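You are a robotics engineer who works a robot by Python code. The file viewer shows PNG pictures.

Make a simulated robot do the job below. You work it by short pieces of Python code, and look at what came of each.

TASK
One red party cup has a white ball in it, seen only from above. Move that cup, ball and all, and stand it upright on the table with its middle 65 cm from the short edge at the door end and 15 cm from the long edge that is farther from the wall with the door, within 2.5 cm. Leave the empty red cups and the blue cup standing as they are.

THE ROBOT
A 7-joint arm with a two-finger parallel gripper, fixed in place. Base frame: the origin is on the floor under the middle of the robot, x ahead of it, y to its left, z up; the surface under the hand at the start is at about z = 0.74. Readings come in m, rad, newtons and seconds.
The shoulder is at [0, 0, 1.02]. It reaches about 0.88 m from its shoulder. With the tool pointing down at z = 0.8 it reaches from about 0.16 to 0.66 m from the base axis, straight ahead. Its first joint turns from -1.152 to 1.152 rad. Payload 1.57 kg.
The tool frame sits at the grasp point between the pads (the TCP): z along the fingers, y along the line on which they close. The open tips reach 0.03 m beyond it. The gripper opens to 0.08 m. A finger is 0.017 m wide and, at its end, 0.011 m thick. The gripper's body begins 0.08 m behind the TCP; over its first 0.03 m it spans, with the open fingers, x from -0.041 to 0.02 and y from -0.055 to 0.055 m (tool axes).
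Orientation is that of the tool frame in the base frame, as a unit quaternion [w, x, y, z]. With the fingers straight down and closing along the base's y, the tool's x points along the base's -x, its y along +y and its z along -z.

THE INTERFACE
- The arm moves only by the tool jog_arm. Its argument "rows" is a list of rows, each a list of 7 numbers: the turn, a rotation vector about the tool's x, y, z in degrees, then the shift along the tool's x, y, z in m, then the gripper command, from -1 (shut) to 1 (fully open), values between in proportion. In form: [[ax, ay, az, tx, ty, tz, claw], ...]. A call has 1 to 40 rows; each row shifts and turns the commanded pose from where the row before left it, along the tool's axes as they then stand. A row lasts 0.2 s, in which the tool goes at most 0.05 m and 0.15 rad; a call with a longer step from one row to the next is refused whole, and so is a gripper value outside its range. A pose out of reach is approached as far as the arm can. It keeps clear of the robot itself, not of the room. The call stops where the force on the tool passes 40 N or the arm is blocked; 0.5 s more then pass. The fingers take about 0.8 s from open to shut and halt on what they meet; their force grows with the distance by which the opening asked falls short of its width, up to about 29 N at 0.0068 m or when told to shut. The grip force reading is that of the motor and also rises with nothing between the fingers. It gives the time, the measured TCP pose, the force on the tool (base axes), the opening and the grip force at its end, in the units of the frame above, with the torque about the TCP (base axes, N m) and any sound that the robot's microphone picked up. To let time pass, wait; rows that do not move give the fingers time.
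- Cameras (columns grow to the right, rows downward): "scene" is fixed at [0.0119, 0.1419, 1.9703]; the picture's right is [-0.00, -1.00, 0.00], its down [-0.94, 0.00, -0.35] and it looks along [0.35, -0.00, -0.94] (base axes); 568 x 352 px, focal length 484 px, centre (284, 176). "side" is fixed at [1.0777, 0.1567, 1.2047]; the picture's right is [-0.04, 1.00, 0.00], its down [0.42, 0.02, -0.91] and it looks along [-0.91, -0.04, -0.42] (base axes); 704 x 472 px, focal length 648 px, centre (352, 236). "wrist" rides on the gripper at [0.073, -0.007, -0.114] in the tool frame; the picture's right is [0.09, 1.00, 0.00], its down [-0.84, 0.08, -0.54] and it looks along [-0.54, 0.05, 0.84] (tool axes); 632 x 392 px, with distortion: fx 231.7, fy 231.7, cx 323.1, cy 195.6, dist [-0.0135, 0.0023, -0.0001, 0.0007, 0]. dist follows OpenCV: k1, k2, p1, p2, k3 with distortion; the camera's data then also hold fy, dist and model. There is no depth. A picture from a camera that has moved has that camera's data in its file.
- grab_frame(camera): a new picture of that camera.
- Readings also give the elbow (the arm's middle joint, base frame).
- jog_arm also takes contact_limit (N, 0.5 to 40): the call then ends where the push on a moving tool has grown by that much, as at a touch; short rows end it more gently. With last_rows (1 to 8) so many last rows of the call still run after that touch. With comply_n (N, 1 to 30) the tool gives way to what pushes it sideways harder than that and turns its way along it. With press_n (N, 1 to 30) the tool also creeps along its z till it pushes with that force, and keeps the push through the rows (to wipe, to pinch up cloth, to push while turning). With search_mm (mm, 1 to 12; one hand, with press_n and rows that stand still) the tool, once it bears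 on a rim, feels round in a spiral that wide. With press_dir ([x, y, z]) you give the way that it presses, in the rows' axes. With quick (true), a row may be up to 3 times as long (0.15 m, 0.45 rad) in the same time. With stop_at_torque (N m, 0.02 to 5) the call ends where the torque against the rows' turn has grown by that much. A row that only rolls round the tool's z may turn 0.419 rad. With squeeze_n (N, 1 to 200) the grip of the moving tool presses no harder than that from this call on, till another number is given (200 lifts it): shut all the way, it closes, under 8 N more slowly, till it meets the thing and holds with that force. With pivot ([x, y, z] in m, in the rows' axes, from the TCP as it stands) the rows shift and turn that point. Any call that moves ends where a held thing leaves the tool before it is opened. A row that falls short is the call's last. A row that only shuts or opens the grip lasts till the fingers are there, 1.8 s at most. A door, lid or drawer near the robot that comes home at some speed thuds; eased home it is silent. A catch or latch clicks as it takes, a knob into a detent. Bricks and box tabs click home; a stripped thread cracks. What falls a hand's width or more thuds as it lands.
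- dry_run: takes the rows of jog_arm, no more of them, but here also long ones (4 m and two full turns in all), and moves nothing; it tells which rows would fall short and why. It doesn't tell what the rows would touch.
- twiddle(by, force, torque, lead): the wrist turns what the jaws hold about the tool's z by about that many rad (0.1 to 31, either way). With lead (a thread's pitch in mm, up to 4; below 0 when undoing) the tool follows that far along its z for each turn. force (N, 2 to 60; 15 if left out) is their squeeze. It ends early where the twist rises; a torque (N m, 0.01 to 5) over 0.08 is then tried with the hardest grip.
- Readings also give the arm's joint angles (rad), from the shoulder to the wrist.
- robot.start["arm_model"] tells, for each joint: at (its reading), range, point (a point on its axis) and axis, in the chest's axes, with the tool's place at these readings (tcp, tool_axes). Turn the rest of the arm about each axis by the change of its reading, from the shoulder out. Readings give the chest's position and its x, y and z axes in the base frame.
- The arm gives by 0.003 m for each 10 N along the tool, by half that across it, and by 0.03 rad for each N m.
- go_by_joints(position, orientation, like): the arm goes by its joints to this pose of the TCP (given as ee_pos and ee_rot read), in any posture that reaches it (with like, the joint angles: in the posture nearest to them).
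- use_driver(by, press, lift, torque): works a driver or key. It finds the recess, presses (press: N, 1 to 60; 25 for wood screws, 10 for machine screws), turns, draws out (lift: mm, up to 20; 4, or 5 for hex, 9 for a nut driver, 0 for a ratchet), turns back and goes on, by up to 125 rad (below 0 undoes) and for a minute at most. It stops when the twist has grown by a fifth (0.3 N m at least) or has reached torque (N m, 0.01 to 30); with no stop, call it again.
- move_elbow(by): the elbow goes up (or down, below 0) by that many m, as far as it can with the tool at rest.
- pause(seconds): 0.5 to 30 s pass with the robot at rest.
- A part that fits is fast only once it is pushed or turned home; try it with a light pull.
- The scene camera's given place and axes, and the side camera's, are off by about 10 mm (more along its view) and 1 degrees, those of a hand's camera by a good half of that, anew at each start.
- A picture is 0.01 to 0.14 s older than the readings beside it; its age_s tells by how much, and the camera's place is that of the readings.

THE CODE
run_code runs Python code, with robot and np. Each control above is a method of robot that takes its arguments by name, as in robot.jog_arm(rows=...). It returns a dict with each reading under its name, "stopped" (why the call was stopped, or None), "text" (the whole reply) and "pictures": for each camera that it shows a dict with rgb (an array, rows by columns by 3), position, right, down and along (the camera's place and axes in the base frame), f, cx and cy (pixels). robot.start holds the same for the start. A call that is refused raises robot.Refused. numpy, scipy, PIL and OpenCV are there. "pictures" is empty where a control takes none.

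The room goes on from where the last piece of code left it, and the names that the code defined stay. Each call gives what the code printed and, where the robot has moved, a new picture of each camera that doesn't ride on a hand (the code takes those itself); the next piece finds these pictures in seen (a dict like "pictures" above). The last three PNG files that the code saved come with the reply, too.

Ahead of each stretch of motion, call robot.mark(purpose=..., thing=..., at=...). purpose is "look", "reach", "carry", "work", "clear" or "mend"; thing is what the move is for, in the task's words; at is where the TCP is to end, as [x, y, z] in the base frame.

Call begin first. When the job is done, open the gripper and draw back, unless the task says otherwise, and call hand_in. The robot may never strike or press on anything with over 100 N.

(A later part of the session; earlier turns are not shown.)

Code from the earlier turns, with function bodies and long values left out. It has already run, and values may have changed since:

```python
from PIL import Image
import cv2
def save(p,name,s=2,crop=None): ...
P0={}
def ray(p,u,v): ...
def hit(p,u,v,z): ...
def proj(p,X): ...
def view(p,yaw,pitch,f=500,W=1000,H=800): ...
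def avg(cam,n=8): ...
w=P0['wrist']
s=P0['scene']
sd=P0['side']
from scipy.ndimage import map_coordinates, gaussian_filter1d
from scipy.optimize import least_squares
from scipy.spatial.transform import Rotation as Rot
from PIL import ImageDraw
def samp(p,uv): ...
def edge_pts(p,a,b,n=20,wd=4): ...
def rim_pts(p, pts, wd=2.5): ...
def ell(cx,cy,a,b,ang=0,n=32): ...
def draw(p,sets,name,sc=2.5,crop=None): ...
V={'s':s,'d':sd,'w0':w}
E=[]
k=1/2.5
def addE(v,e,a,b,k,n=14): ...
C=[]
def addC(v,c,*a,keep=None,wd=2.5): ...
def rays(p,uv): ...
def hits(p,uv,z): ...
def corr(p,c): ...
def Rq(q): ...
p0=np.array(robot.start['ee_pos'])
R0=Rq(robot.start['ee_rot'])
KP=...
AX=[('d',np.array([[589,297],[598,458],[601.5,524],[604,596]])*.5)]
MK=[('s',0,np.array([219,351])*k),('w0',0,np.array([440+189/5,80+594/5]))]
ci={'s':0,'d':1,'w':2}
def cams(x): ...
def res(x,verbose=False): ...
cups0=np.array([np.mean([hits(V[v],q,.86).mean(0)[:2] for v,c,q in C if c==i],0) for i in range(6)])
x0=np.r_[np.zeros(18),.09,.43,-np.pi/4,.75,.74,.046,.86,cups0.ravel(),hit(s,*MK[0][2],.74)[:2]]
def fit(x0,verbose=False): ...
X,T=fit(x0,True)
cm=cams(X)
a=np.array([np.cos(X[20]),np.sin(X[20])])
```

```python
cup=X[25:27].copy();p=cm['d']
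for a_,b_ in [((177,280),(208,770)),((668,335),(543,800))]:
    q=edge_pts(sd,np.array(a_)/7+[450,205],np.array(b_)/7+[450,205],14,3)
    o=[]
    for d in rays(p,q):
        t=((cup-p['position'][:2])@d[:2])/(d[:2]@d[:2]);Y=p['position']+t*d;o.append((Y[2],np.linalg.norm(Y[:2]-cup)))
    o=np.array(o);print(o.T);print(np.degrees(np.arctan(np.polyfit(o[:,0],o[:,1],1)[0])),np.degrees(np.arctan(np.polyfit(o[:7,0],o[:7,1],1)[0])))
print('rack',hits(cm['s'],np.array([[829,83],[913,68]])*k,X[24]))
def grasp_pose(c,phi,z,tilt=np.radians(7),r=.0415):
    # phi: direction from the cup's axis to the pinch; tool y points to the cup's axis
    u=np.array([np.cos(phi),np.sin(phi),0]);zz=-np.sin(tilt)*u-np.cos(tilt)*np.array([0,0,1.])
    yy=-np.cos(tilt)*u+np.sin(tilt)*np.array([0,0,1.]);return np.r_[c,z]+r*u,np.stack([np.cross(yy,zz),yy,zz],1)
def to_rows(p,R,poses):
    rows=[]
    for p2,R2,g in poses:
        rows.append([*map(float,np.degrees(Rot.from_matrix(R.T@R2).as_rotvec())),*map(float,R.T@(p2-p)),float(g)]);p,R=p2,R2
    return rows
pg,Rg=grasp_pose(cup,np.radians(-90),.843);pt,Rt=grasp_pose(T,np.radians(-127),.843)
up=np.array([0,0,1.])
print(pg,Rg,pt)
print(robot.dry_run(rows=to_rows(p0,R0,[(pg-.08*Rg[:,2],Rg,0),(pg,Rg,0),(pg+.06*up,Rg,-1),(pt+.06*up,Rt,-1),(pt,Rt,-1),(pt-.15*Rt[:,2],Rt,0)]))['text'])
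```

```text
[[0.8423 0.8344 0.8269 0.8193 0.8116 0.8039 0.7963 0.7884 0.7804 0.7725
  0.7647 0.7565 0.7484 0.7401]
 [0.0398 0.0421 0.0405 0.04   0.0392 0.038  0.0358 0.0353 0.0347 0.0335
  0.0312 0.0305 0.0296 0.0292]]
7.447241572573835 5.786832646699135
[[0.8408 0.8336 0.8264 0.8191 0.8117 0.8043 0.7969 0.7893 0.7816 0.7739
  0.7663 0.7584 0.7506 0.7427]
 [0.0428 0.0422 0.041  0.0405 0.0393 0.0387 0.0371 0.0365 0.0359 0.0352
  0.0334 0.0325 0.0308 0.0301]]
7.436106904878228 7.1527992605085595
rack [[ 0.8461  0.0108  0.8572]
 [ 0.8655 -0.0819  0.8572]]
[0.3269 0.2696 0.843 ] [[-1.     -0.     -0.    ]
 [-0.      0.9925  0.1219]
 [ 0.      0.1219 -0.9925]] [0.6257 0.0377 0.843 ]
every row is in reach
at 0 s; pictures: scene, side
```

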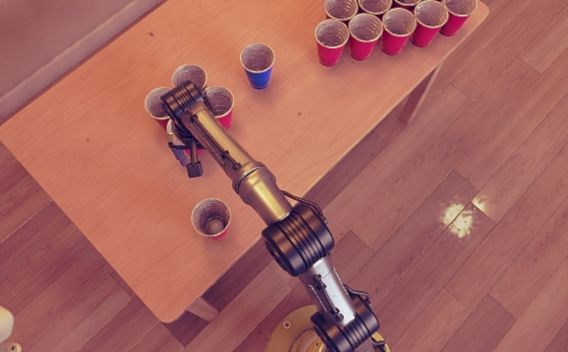

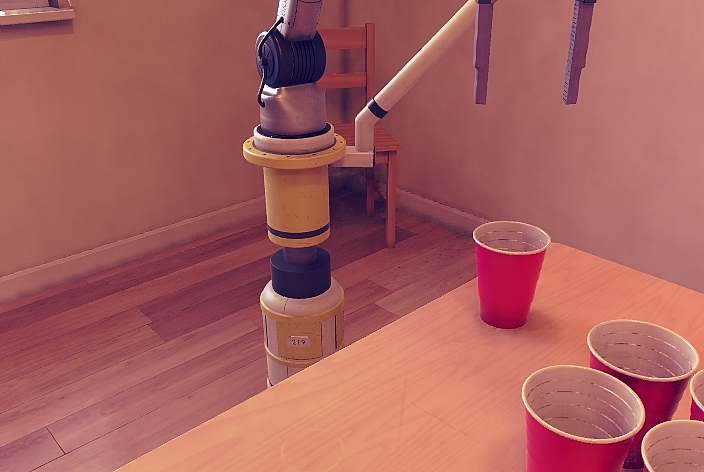

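```python
from scipy.spatial.transform import Slerp
from math import comb
def bez(P,t):
    n=len(P)-1;return sum(comb(n,i)*(1-t)**(n-i)*t**i*np.asarray(P[i]) for i in range(n+1))
def path(P,Ra,Rb,ga,gb,n):
    sl=Slerp([0,1],Rot.from_matrix([Ra,Rb]));out=[]
    ts=np.linspace(0,1,400);B=np.array([bez(P,t) for t in ts]);L=np.r_[0,np.cumsum(np.linalg.norm(np.diff(B,axis=0),axis=1))];L/=L[-1]
    for i in range(1,n+1):
        u=i/n;u=u*u*(3-2*u);out.append((bez(P,np.interp(u,L,ts)),sl(u).as_matrix(),ga+(gb-ga)*u))
    return out
pre=pg-.075*Rg[:,2]
robot.mark(purpose='reach',thing='red party cup with the white ball',at=pg.tolist())
r=robot.jog_arm(rows=to_rows(p0,R0,path([p0,pre-.06*Rg[:,2],pre],R0,Rg,1,0,8)))
print(r['text'],pre)
V['w1']=avg('wrist',3);d1=avg('side',2);s1=avg('scene',3)
th=np.linspace(0,2*np.pi,32,endpoint=False)
def circ(c,R,z): return np.stack([c[0]+R*np.cos(th),c[1]+R*np.sin(th),z+0*th],1)
cm=cams(X)
draw(V['w1'],[proj(cm['w1'],circ(c,X[23],X[24])) for c in X[25:37].reshape(6,2)],'a.png')
save(d1,'b.png',4,(380,100,640,350));save(s1,'c.png',2.5)
```

```text
time_s: 2.2
ee_pos: [0.327, 0.2592, 0.9183]
ee_rot: [0.0, 0.002, 0.998, 0.059]
force: [-0.2, 0.1, 0.3]
moment: [-0.02, -0.02, -0.02]
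gripper_width: 0.0388
grasp_force: 0.1
joint angles: [-0.62, 0.234, 0.431, 1.712, 0.15, 0.7, 0.51]
elbow: [0.1453, 0.105, 1.328]
joints allow a turn about the tool's z of: [2.443, -3.491]
chest position: [-0.001, -0.0012, 1.0204]
chest axes: [[1.0, 0.0, 0.0], [0.0, 1.0, 0.0], [0.0, 0.0, 1.0]] [0.3269 0.2605 0.9174]
at 2 s; pictures: scene, side, a.png, b.png, c.png
```

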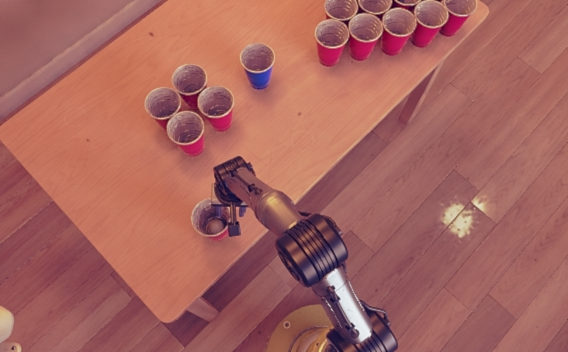

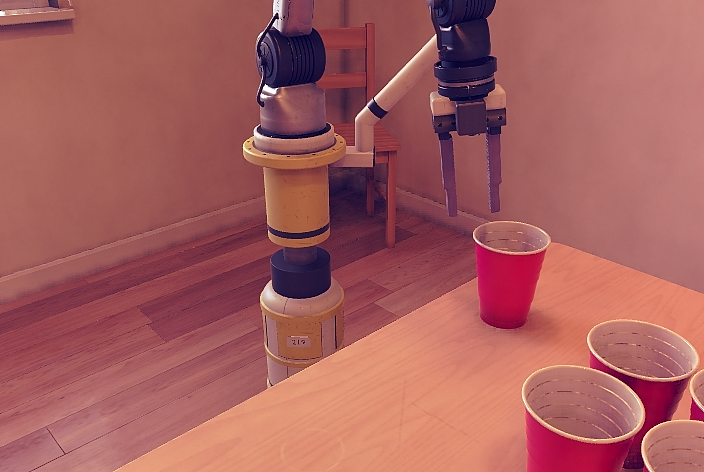

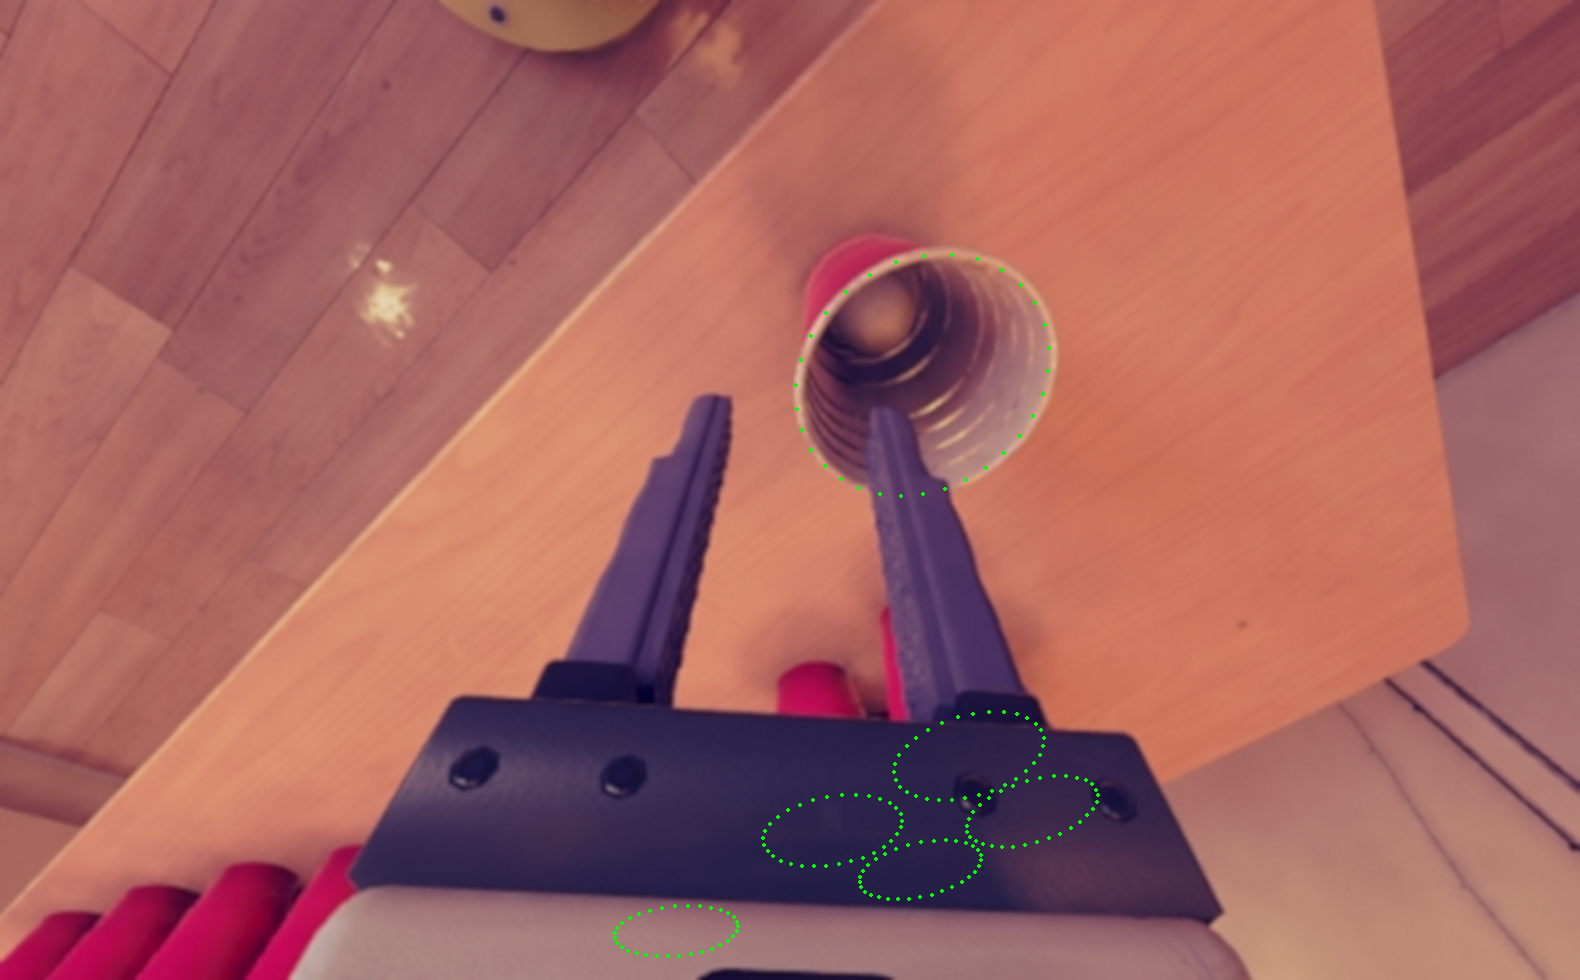

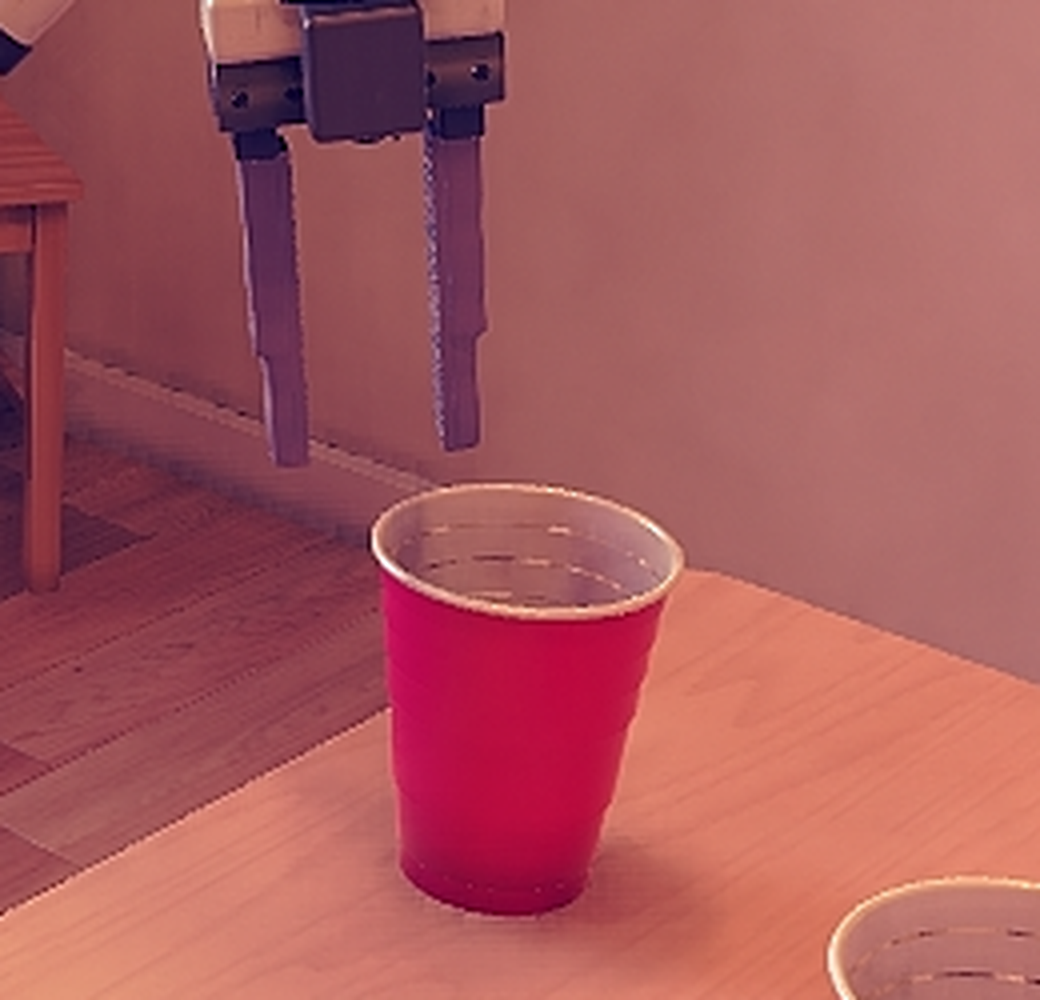

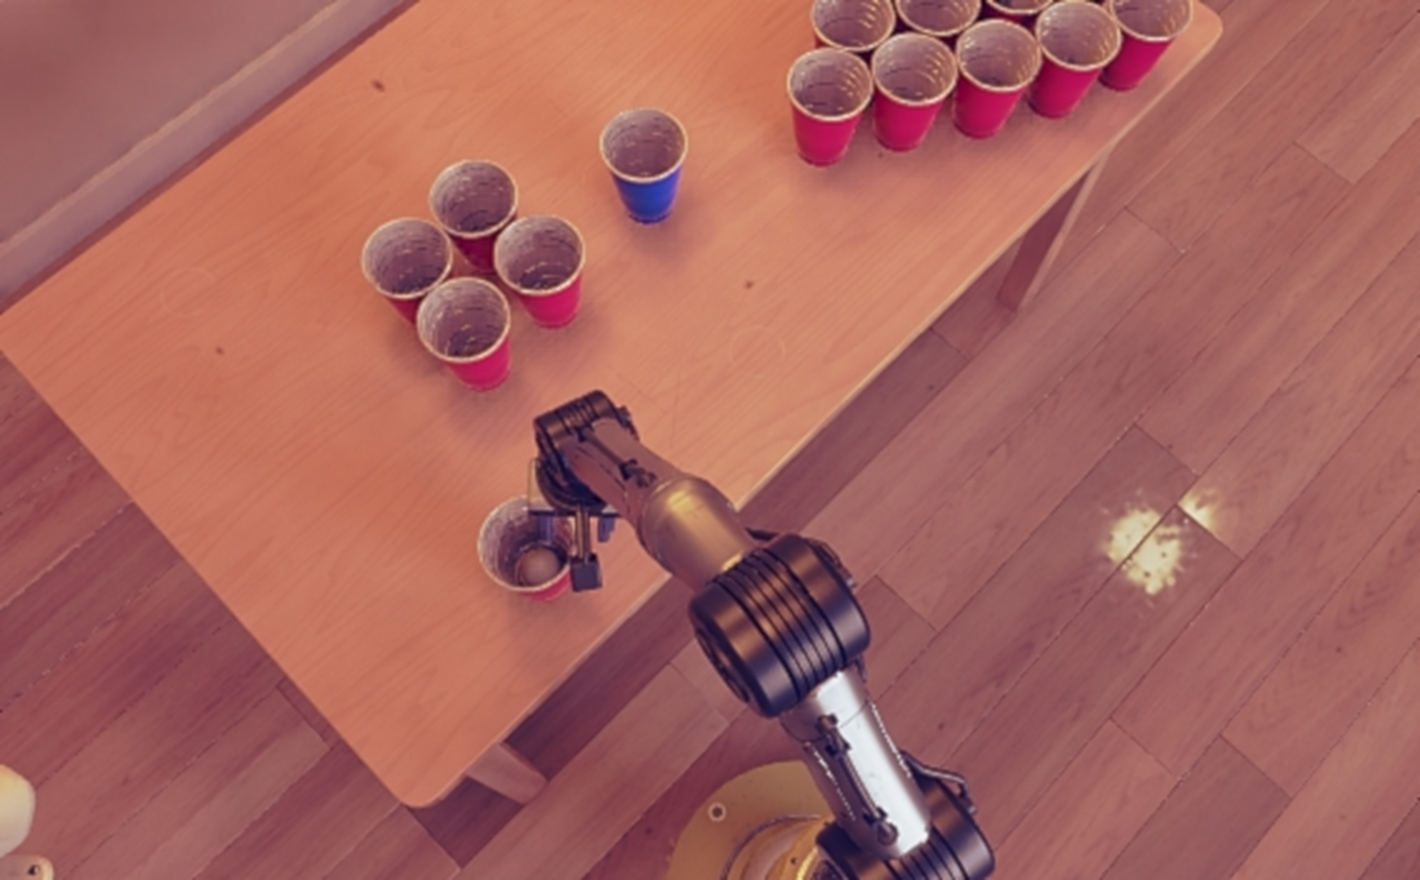

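```python
def pose(r): return np.array(r['ee_pos']),Rq(r['ee_rot'])
p1,R1=pose(r)
q=rim_pts(V['w1'],proj(cm['w1'],circ(cup,X[23],X[24])));q=q[~((q[:,1]>470*k)&(q[:,0]>865*k)&(q[:,0]<955*k))];C.append(('w1',0,q))
addE('w1','near',(868,14),(20,897),k,20);addE('w1','door',(1377,15),(1466,585),k);addE('w1','far',(1440,654),(1180,776),k,10)
MK.append(('w1',0,np.array([1242,624])*k))
KP+= [('d',p1+R1@[-.0085,-.0249,.03],np.array([380+291/4,100+467/4]),1),('d',p1+R1@[-.0085,.0249,.03],np.array([380+463/4,100+449/4]),1)]
X,T=fit(X);cm=cams(X)
assert np.linalg.norm(X[25:27]-cup)<.004
cup=X[25:27].copy()
pg,Rg=grasp_pose(cup,np.radians(-90),.843)
robot.mark(purpose='reach',thing='red party cup with the white ball',at=pg.tolist())
rows=to_rows(pre,Rg,path([pre,pg],Rg,Rg,0,-.3,6))+[[0,0,0,0,0,0,-.3],[0,0,0,0,0,0,-1]]
r=robot.jog_arm(rows=rows,squeeze_n=10);print(r['text'],pg)
V['w2']=avg('wrist',2);d2=avg('side',2);cm=cams(X)
draw(V['w2'],[proj(cm['w2'],circ(cup,X[23],X[24]))],'a.png')
draw(d2,[proj(cm['d'],circ(cup,X[23],X[24]))],'b.png',4,(380,100,640,350))
```

```text
cam [[ 0.0027  0.0016  0.023  -0.0009 -0.0036 -0.0005]
 [-0.0011 -0.0035  0.0184 -0.0058 -0.009   0.01  ]
 [ 0.0029 -0.0003 -0.0066 -0.0028 -0.0034  0.0032]]
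table [ 0.0851  0.4239 -0.7849  0.7411  0.7398  0.0452  0.8571] [0.0014 0.0014 0.0036 0.0031 0.0011 0.0002 0.0009]
cups [[0.3272 0.3112]
 [0.7668 0.2102]
 [0.6354 0.3139]
 [0.5605 0.3873]
 [0.7018 0.3857]
 [0.6312 0.4499]] [0.001  0.0005]
target [0.651  0.0706]
time_s: 5.9
ee_pos: [0.3282, 0.2696, 0.8436]
ee_rot: [-0.001, 0.0, 0.998, 0.061]
force: [-0.3, 0.3, 1.6]
mean force: [-0.12, 0.13, 0.34]
moment: [0.06, -0.04, -0.01]
gripper_width: 0.0042
grasp_force: 10.0
joint angles: [-0.635, 0.356, 0.522, 1.681, 0.197, 0.522, 0.468]
elbow: [0.1785, 0.1331, 1.2903]
joints allow a turn about the tool's z of: [2.443, -3.491]
chest position: [-0.001, -0.0012, 1.0204]
chest axes: [[1.0, 0.0, 0.0], [0.0, 1.0, 0.0], [0.0, 0.0, 1.0]] [0.3272 0.2697 0.843 ]
at 6 s; pictures: scene, side, a.png, b.png
```

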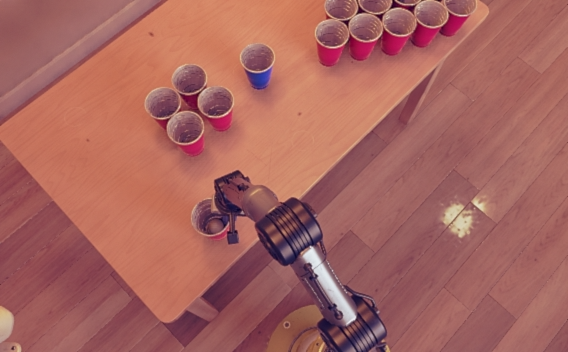

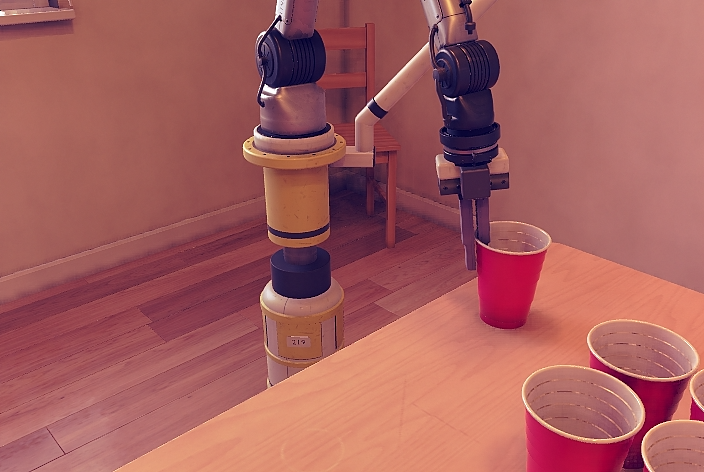

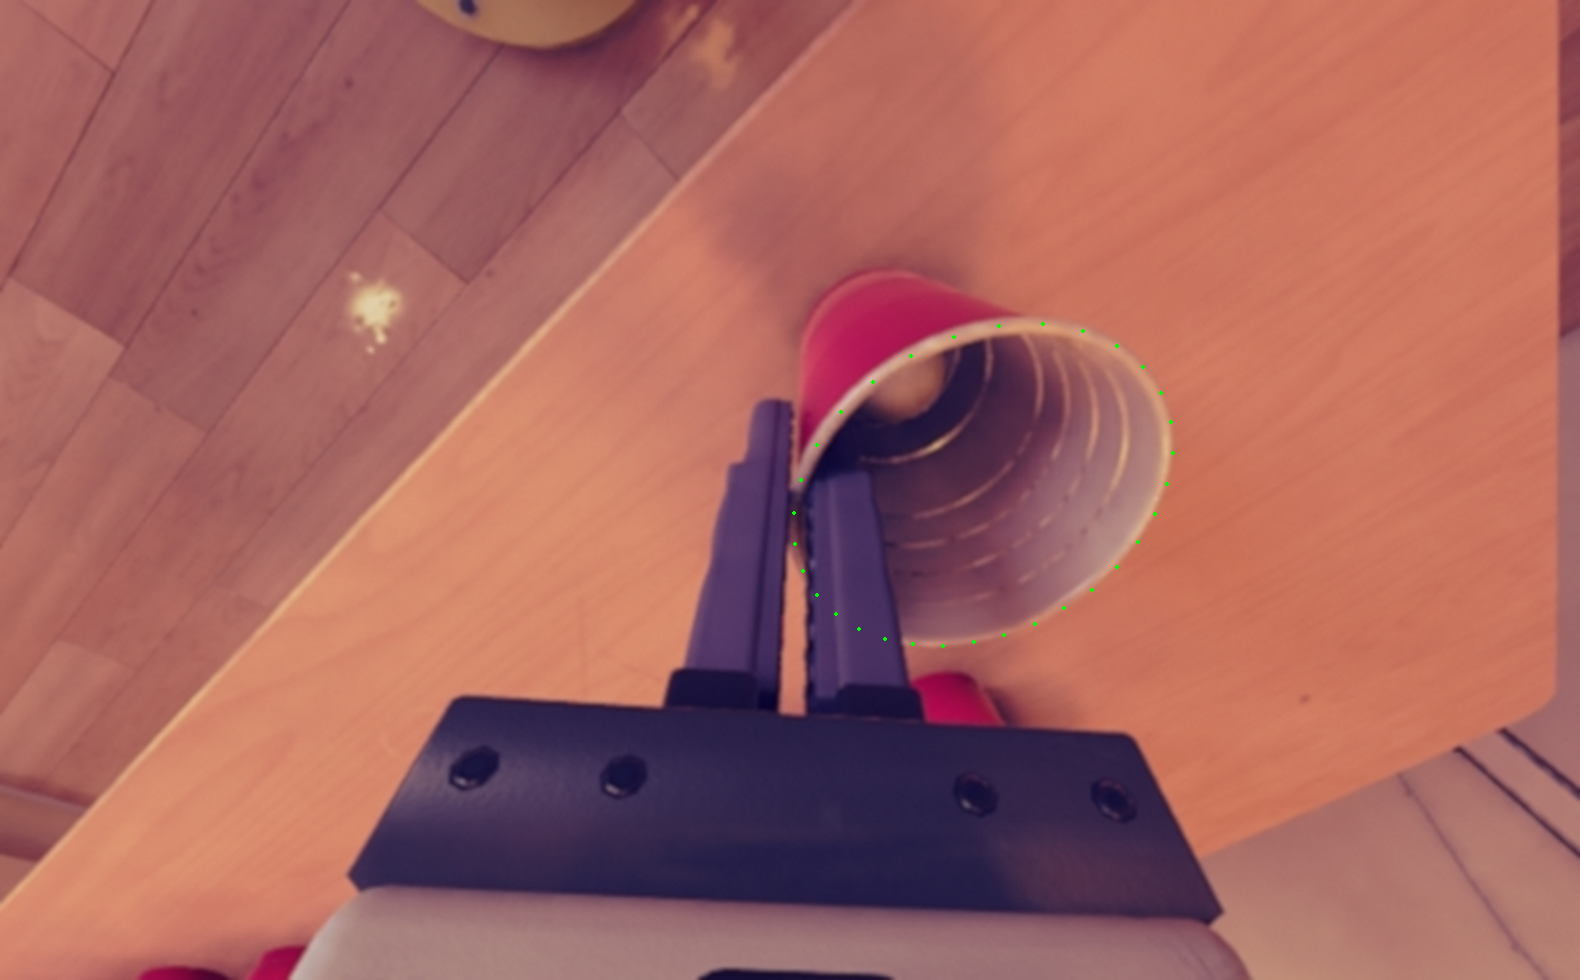

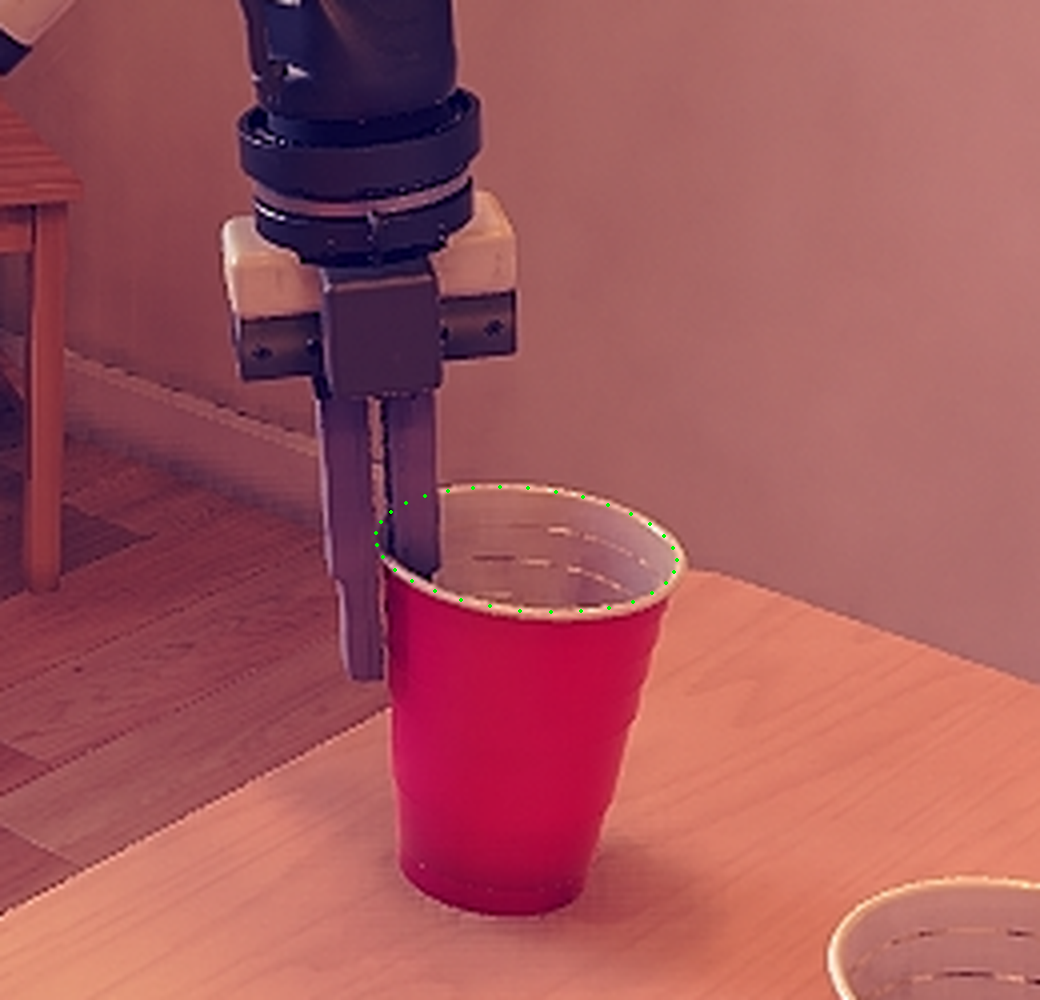

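```python
pG,RG=pose(r)
pt,Rt=grasp_pose(T,np.radians(-127),.843)
hov=pt+.015*up
robot.mark(purpose='carry',thing='red party cup with the white ball',at=pt.tolist())
ps=path([pg,pg+.05*up,pg+.06*up+.1*(pt-pg),pt+.06*up-.1*(pt-pg),pt+.05*up,hov],Rg,Rt,-1,-1,20)
r=robot.jog_arm(rows=to_rows(pg,Rg,ps));print(r['text'],hov)
V['w3']=avg('wrist',3);d3=avg('side',2);s3=avg('scene',2);cm=cams(X)
draw(V['w3'],[proj(cm['w3'],circ(T,X[23],X[24]+.015))],'a.png')
draw(d3,[proj(cm['d'],circ(T,X[23],X[24]+.015))],'b.png',2)
draw(s3,[proj(cm['s'],circ(T,X[23],X[24]+.015))],'c.png',2.5)
```

```text
time_s: 10.5
ee_pos: [0.628, 0.0336, 0.8621]
ee_rot: [0.024, 0.319, 0.945, 0.059]
force: [0.8, -3.3, 7.6]
moment: [-0.06, 0.0, 0.02]
gripper_width: 0.0058
grasp_force: 9.2
joint angles: [-0.021, 0.979, 0.157, 0.853, 0.11, 1.066, 0.621]
elbow: [0.3308, 0.0065, 1.1766]
joints allow a turn about the tool's z of: [2.269, -3.491]
chest position: [-0.0011, -0.0013, 1.0204]
chest axes: [[1.0, 0.0, 0.0001], [0.0, 1.0, 0.0001], [-0.0001, -0.0001, 1.0]] [0.626  0.0375 0.858 ]
at 11 s; pictures: scene, side, a.png, b.png, c.png
```

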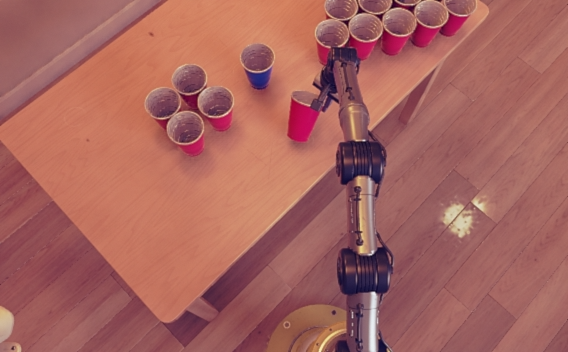

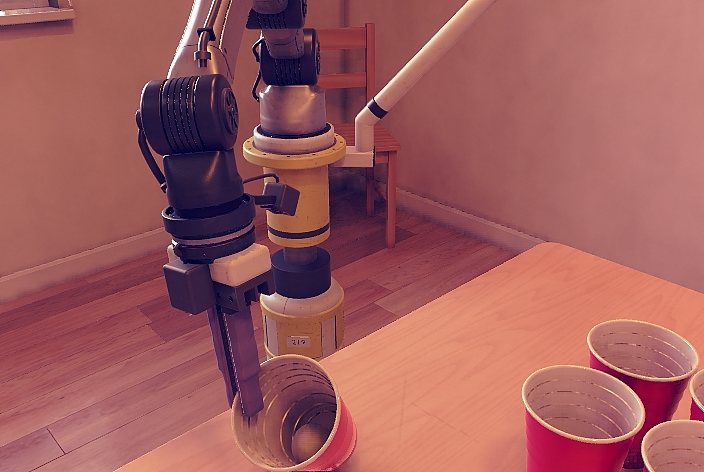

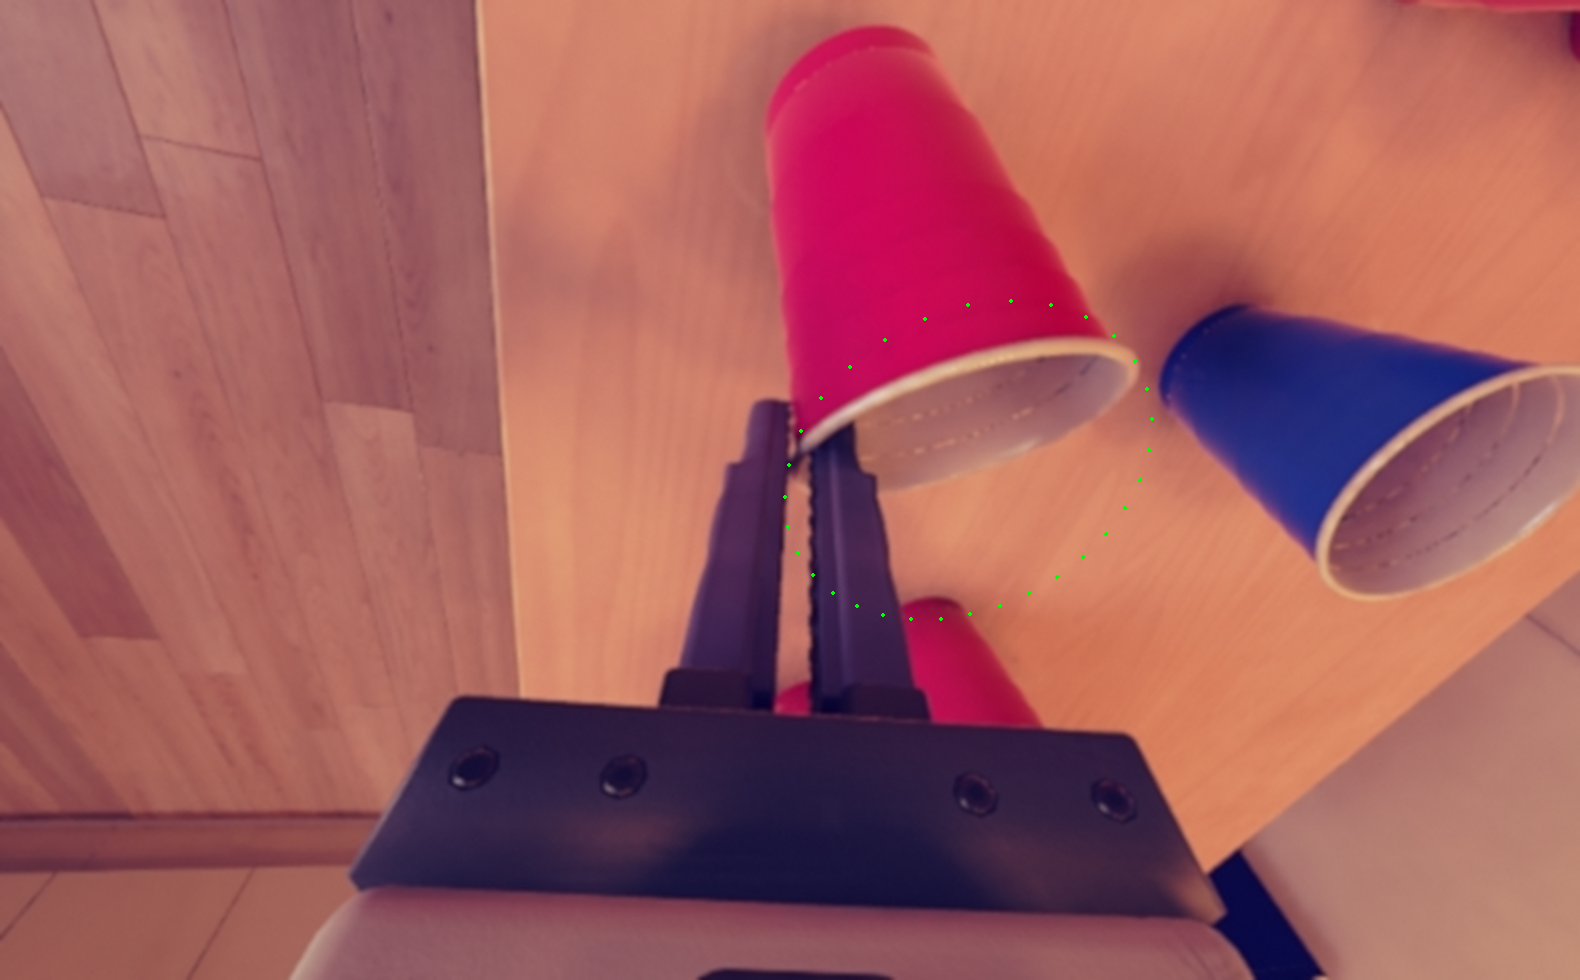

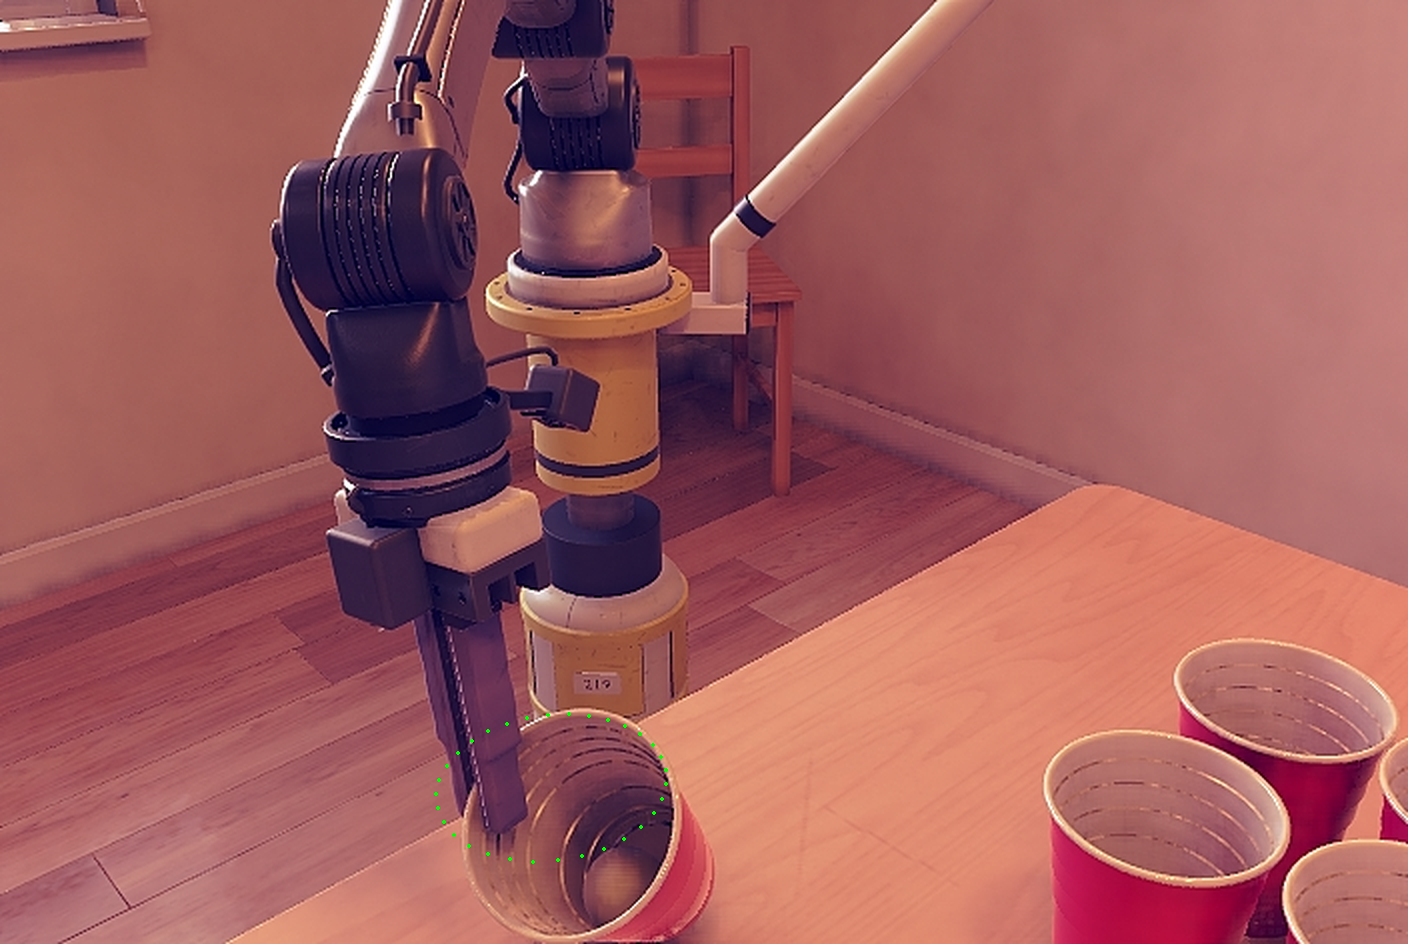

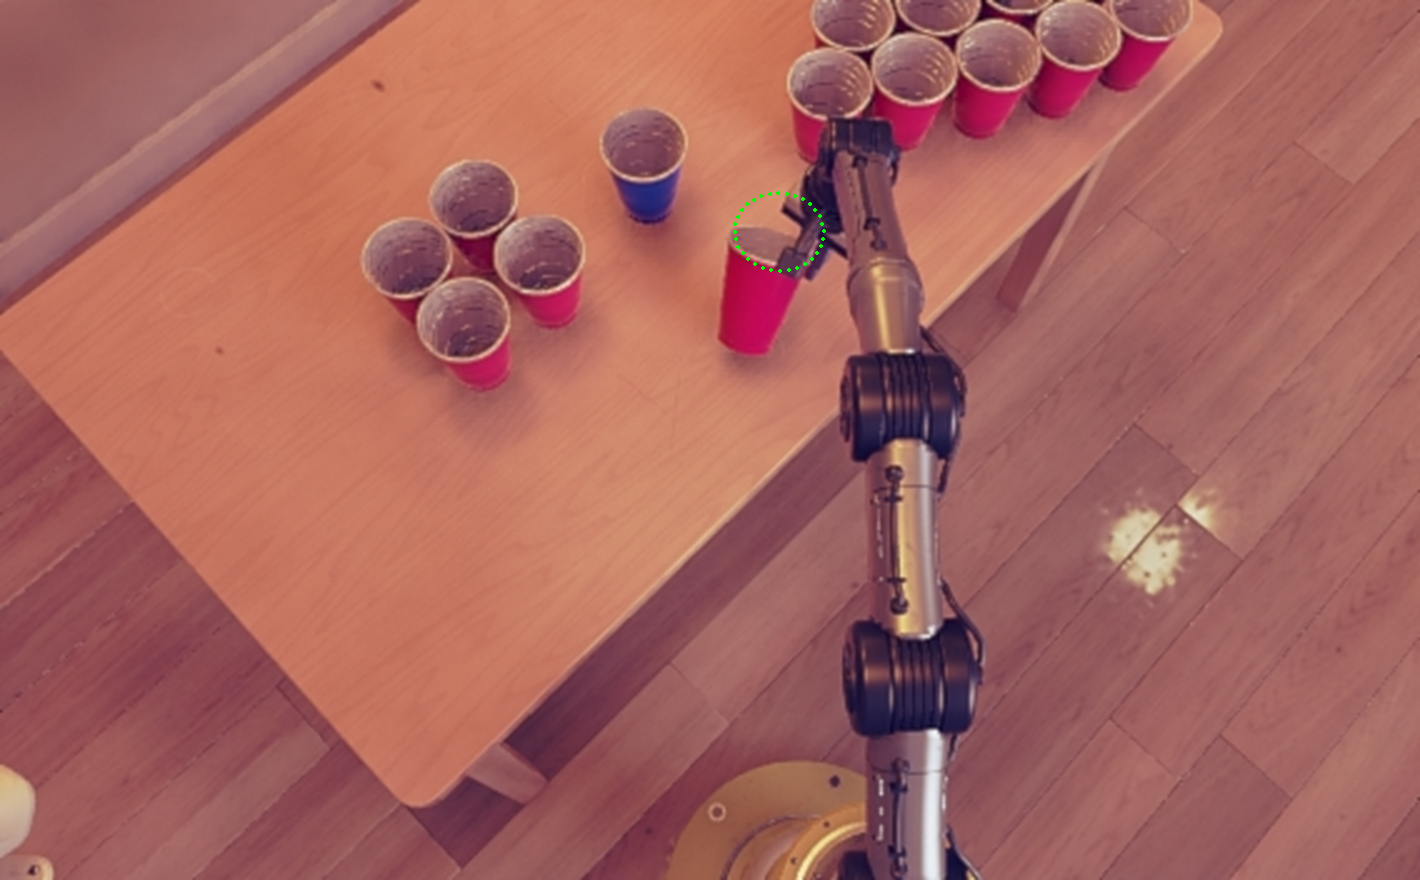

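```python
r3=r;p3,R3=pose(r3)
g=robot.grab_frame(camera='wrist');print(g['text'])
w3b=avg('wrist',2);d3b=avg('side',2);s3b=avg('scene',2)
print(np.abs(w3b['rgbf']-V['w3']['rgbf']).mean(),w3b['position'],V['w3']['position'])
save(w3b,'a.png',5,(270,0,480,220));save(d3b,'b.png',6,(190,290,380,472));save(s3b,'c.png',10,(270,65,360,155))
```

```text
taken
2.279808099400098 [0.5576 0.0628 0.9772] [0.5576 0.0628 0.9772]
at 11 s; pictures: a.png, b.png, c.png
```

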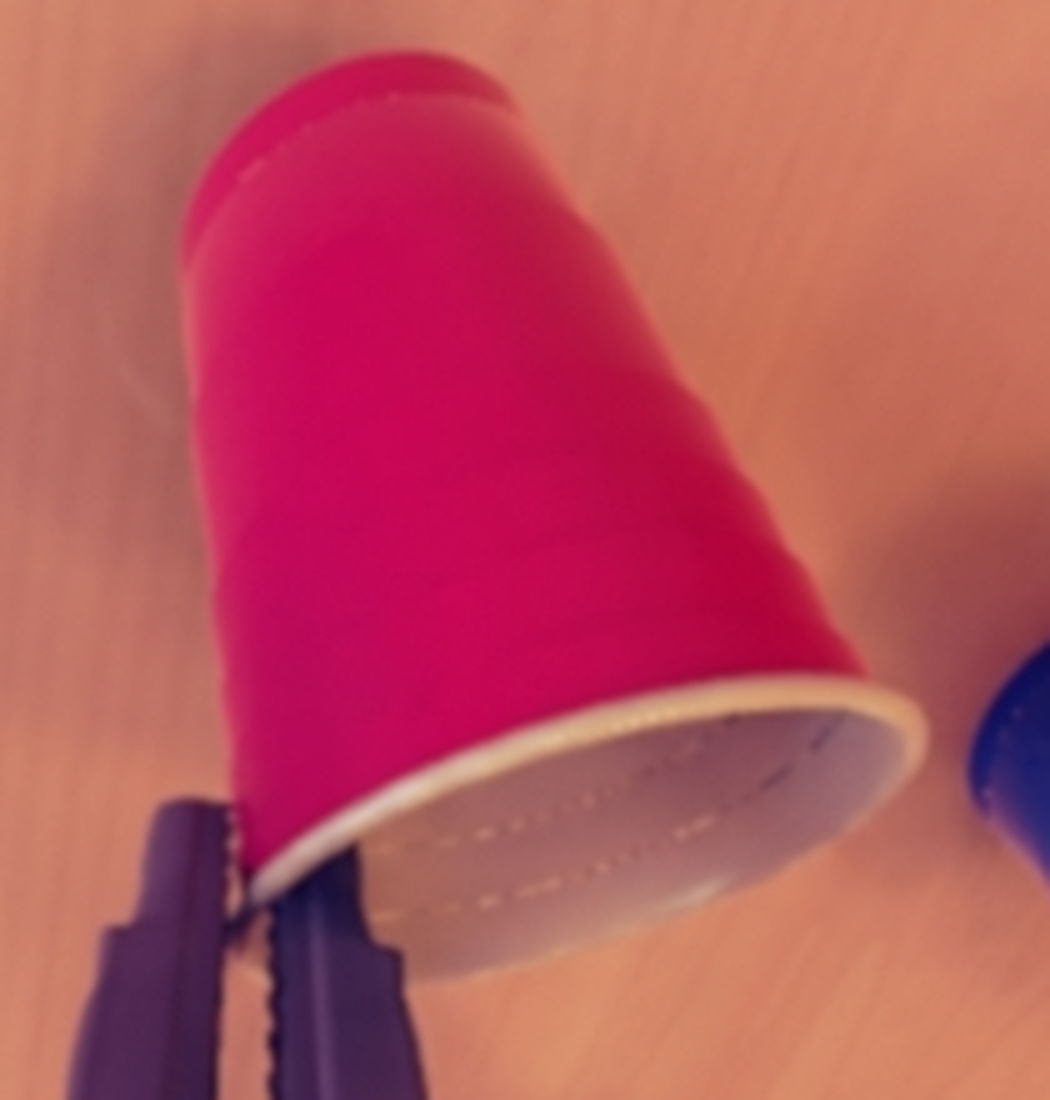

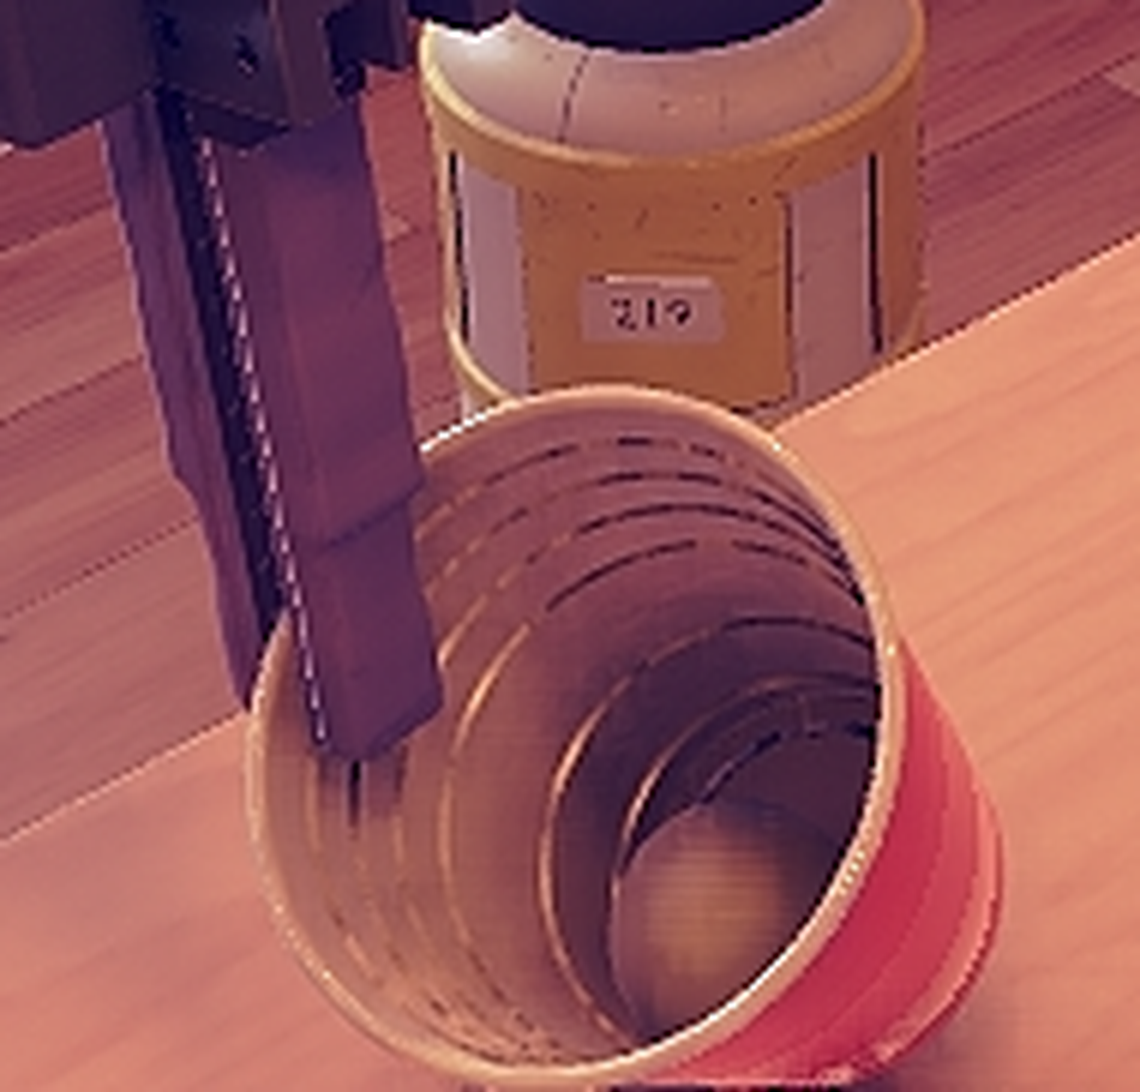

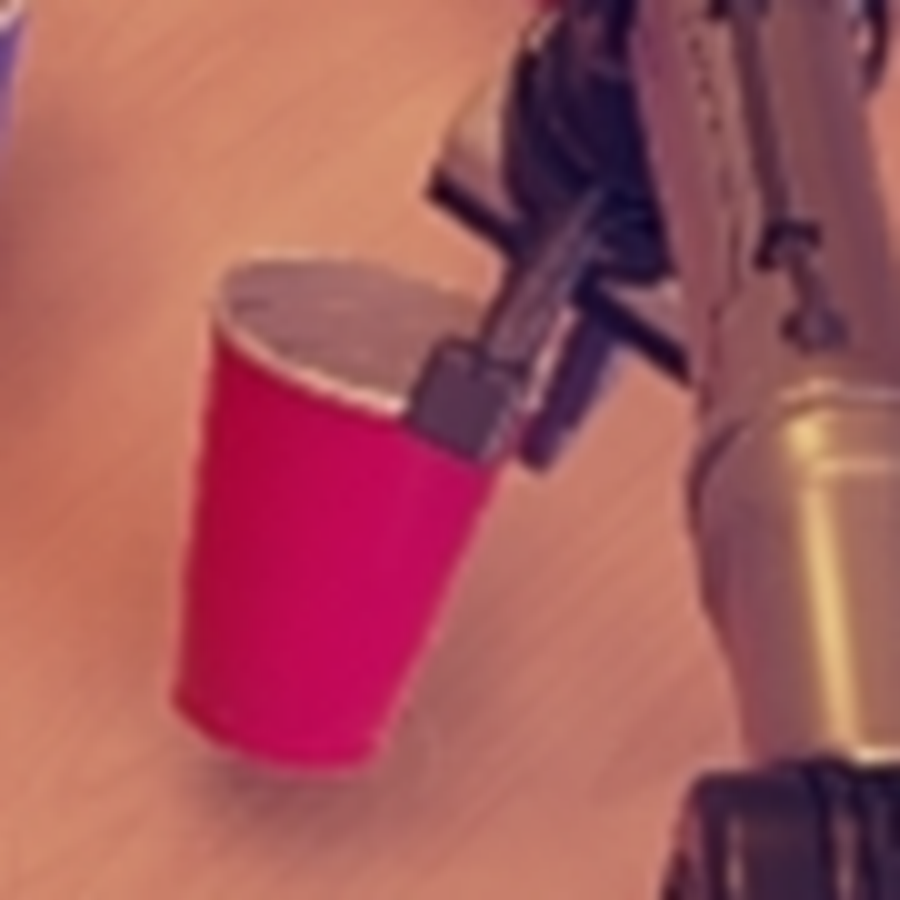

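```python
RR=X[23];HH=X[24]-X[22];RB=.0293
tt=np.linspace(0,2*np.pi,720,endpoint=False)
def axis(y):
    n=np.array([y[3],y[4],1.]);return n/np.linalg.norm(n)
def circ3(c,n,R,t=tt):
    e1=np.cross([0,1,0],n);e1/=np.linalg.norm(e1);e2=np.cross(n,e1);return c+R*(np.cos(t)[:,None]*e1+np.sin(t)[:,None]*e2)
def cdist(P,q):
    i=np.argmin(np.linalg.norm(q[:,None]-P[None],axis=2),1);t=P[(i+1)%len(P)]-P[i-1];t/=np.linalg.norm(t,axis=1)[:,None]
    d=q-P[i];return d[:,0]*t[:,1]-d[:,1]*t[:,0]
def cupfit(obs,y0):
    def f(y):
        n=axis(y);return np.concatenate([cdist(proj(p,circ3(y[:3],n,RR) if kind=='rim' else circ3(y[:3]-HH*n,n,RB)),q) for p,kind,q in obs])
    so=least_squares(f,y0,loss='soft_l1',x_scale=.01);print('rms',np.sqrt(np.mean(so.fun**2)));return so.x
def report(y,p,R):
    n=axis(y);bt=y[:3]-HH*n;B=circ3(bt,n,RB);low=B[np.argmin(B[:,2])]
    print('rim c',y[:3],'axis',n,'tilt',np.degrees(np.arccos(n[2])),'foot c',bt,'low',low)
    Rm=(circ3(y[:3],n,RR)-p)@R;near=Rm[Rm[:,1]<.02]
    print('tool: c',(y[:3]-p)@R,'axis',n@R,'rim at x=-8,0,8',[near[np.argmin(abs(near[:,0]-x))] for x in(-.0085,0,.0085)],'min y',Rm[np.argmin(Rm[:,1])])
    return n,bt,low
W3=corr(w3b,X[12:18])
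obs=[(W3,'rim',np.array([(255,893),(320,843),(400,797),(500,753),(620,716),(780,690),(870,697),(918,740),(890,795),(800,862),(700,905),(500,968)])/5+[270,0]),
(W3,'foot',np.array([(187,225),(215,168),(260,115),(330,68),(410,50),(470,65),(510,95)])/5+[270,0]),
(cm['d'],'rim',np.array([(430,445),(520,405),(620,392),(720,412),(790,465),(860,560),(893,680),(880,800),(835,900),(770,985),(680,1050),(540,1076),(400,1040),(310,960),(262,850),(255,740),(280,635)])/6+[190,290]),
(cm['s'],'rim',np.array([(215,305),(260,355),(330,388),(400,410),(250,262),(330,255),(420,275)])/10+[270,65]),
(cm['s'],'foot',np.array([(175,715),(230,753),(300,770),(365,765)])/10+[270,65])]
y3=cupfit(obs,[.65,.08,.85,.45,-.2]);n3,bt3,low3=report(y3,p3,R3)
print('tool axes',R3.T,'F tool',np.array(r3['force'])@R3)
draw(w3b,[proj(W3,circ3(y3[:3],n3,RR,th)),proj(W3,circ3(bt3,n3,RB,th))],'a.png',5,(270,0,480,220))
```

```text
rms 1.2621027168503154
rim c [0.6508 0.0758 0.8521] axis [ 0.575  -0.2182  0.7885] tilt 37.9524055561295 foot c [0.5834 0.1014 0.7597] low [0.605  0.0933 0.7416]
tool: c [0.0075 0.0457 0.0159] axis [-0.5956  0.2733 -0.7554] rim at x=-8,0,8 [array([-0.0086,  0.0036,  0.0134]), array([0.    , 0.0023, 0.0061]), array([ 0.0085,  0.0035, -0.0002])] min y [0.     0.0023 0.0061]
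tool axes [[-0.7951  0.6064 -0.0077]
 [ 0.6008  0.7893  0.127 ]
 [ 0.0831  0.0963 -0.9919]] F tool [-2.6961 -1.159  -7.7896]
at 11 s; pictures: a.png
```

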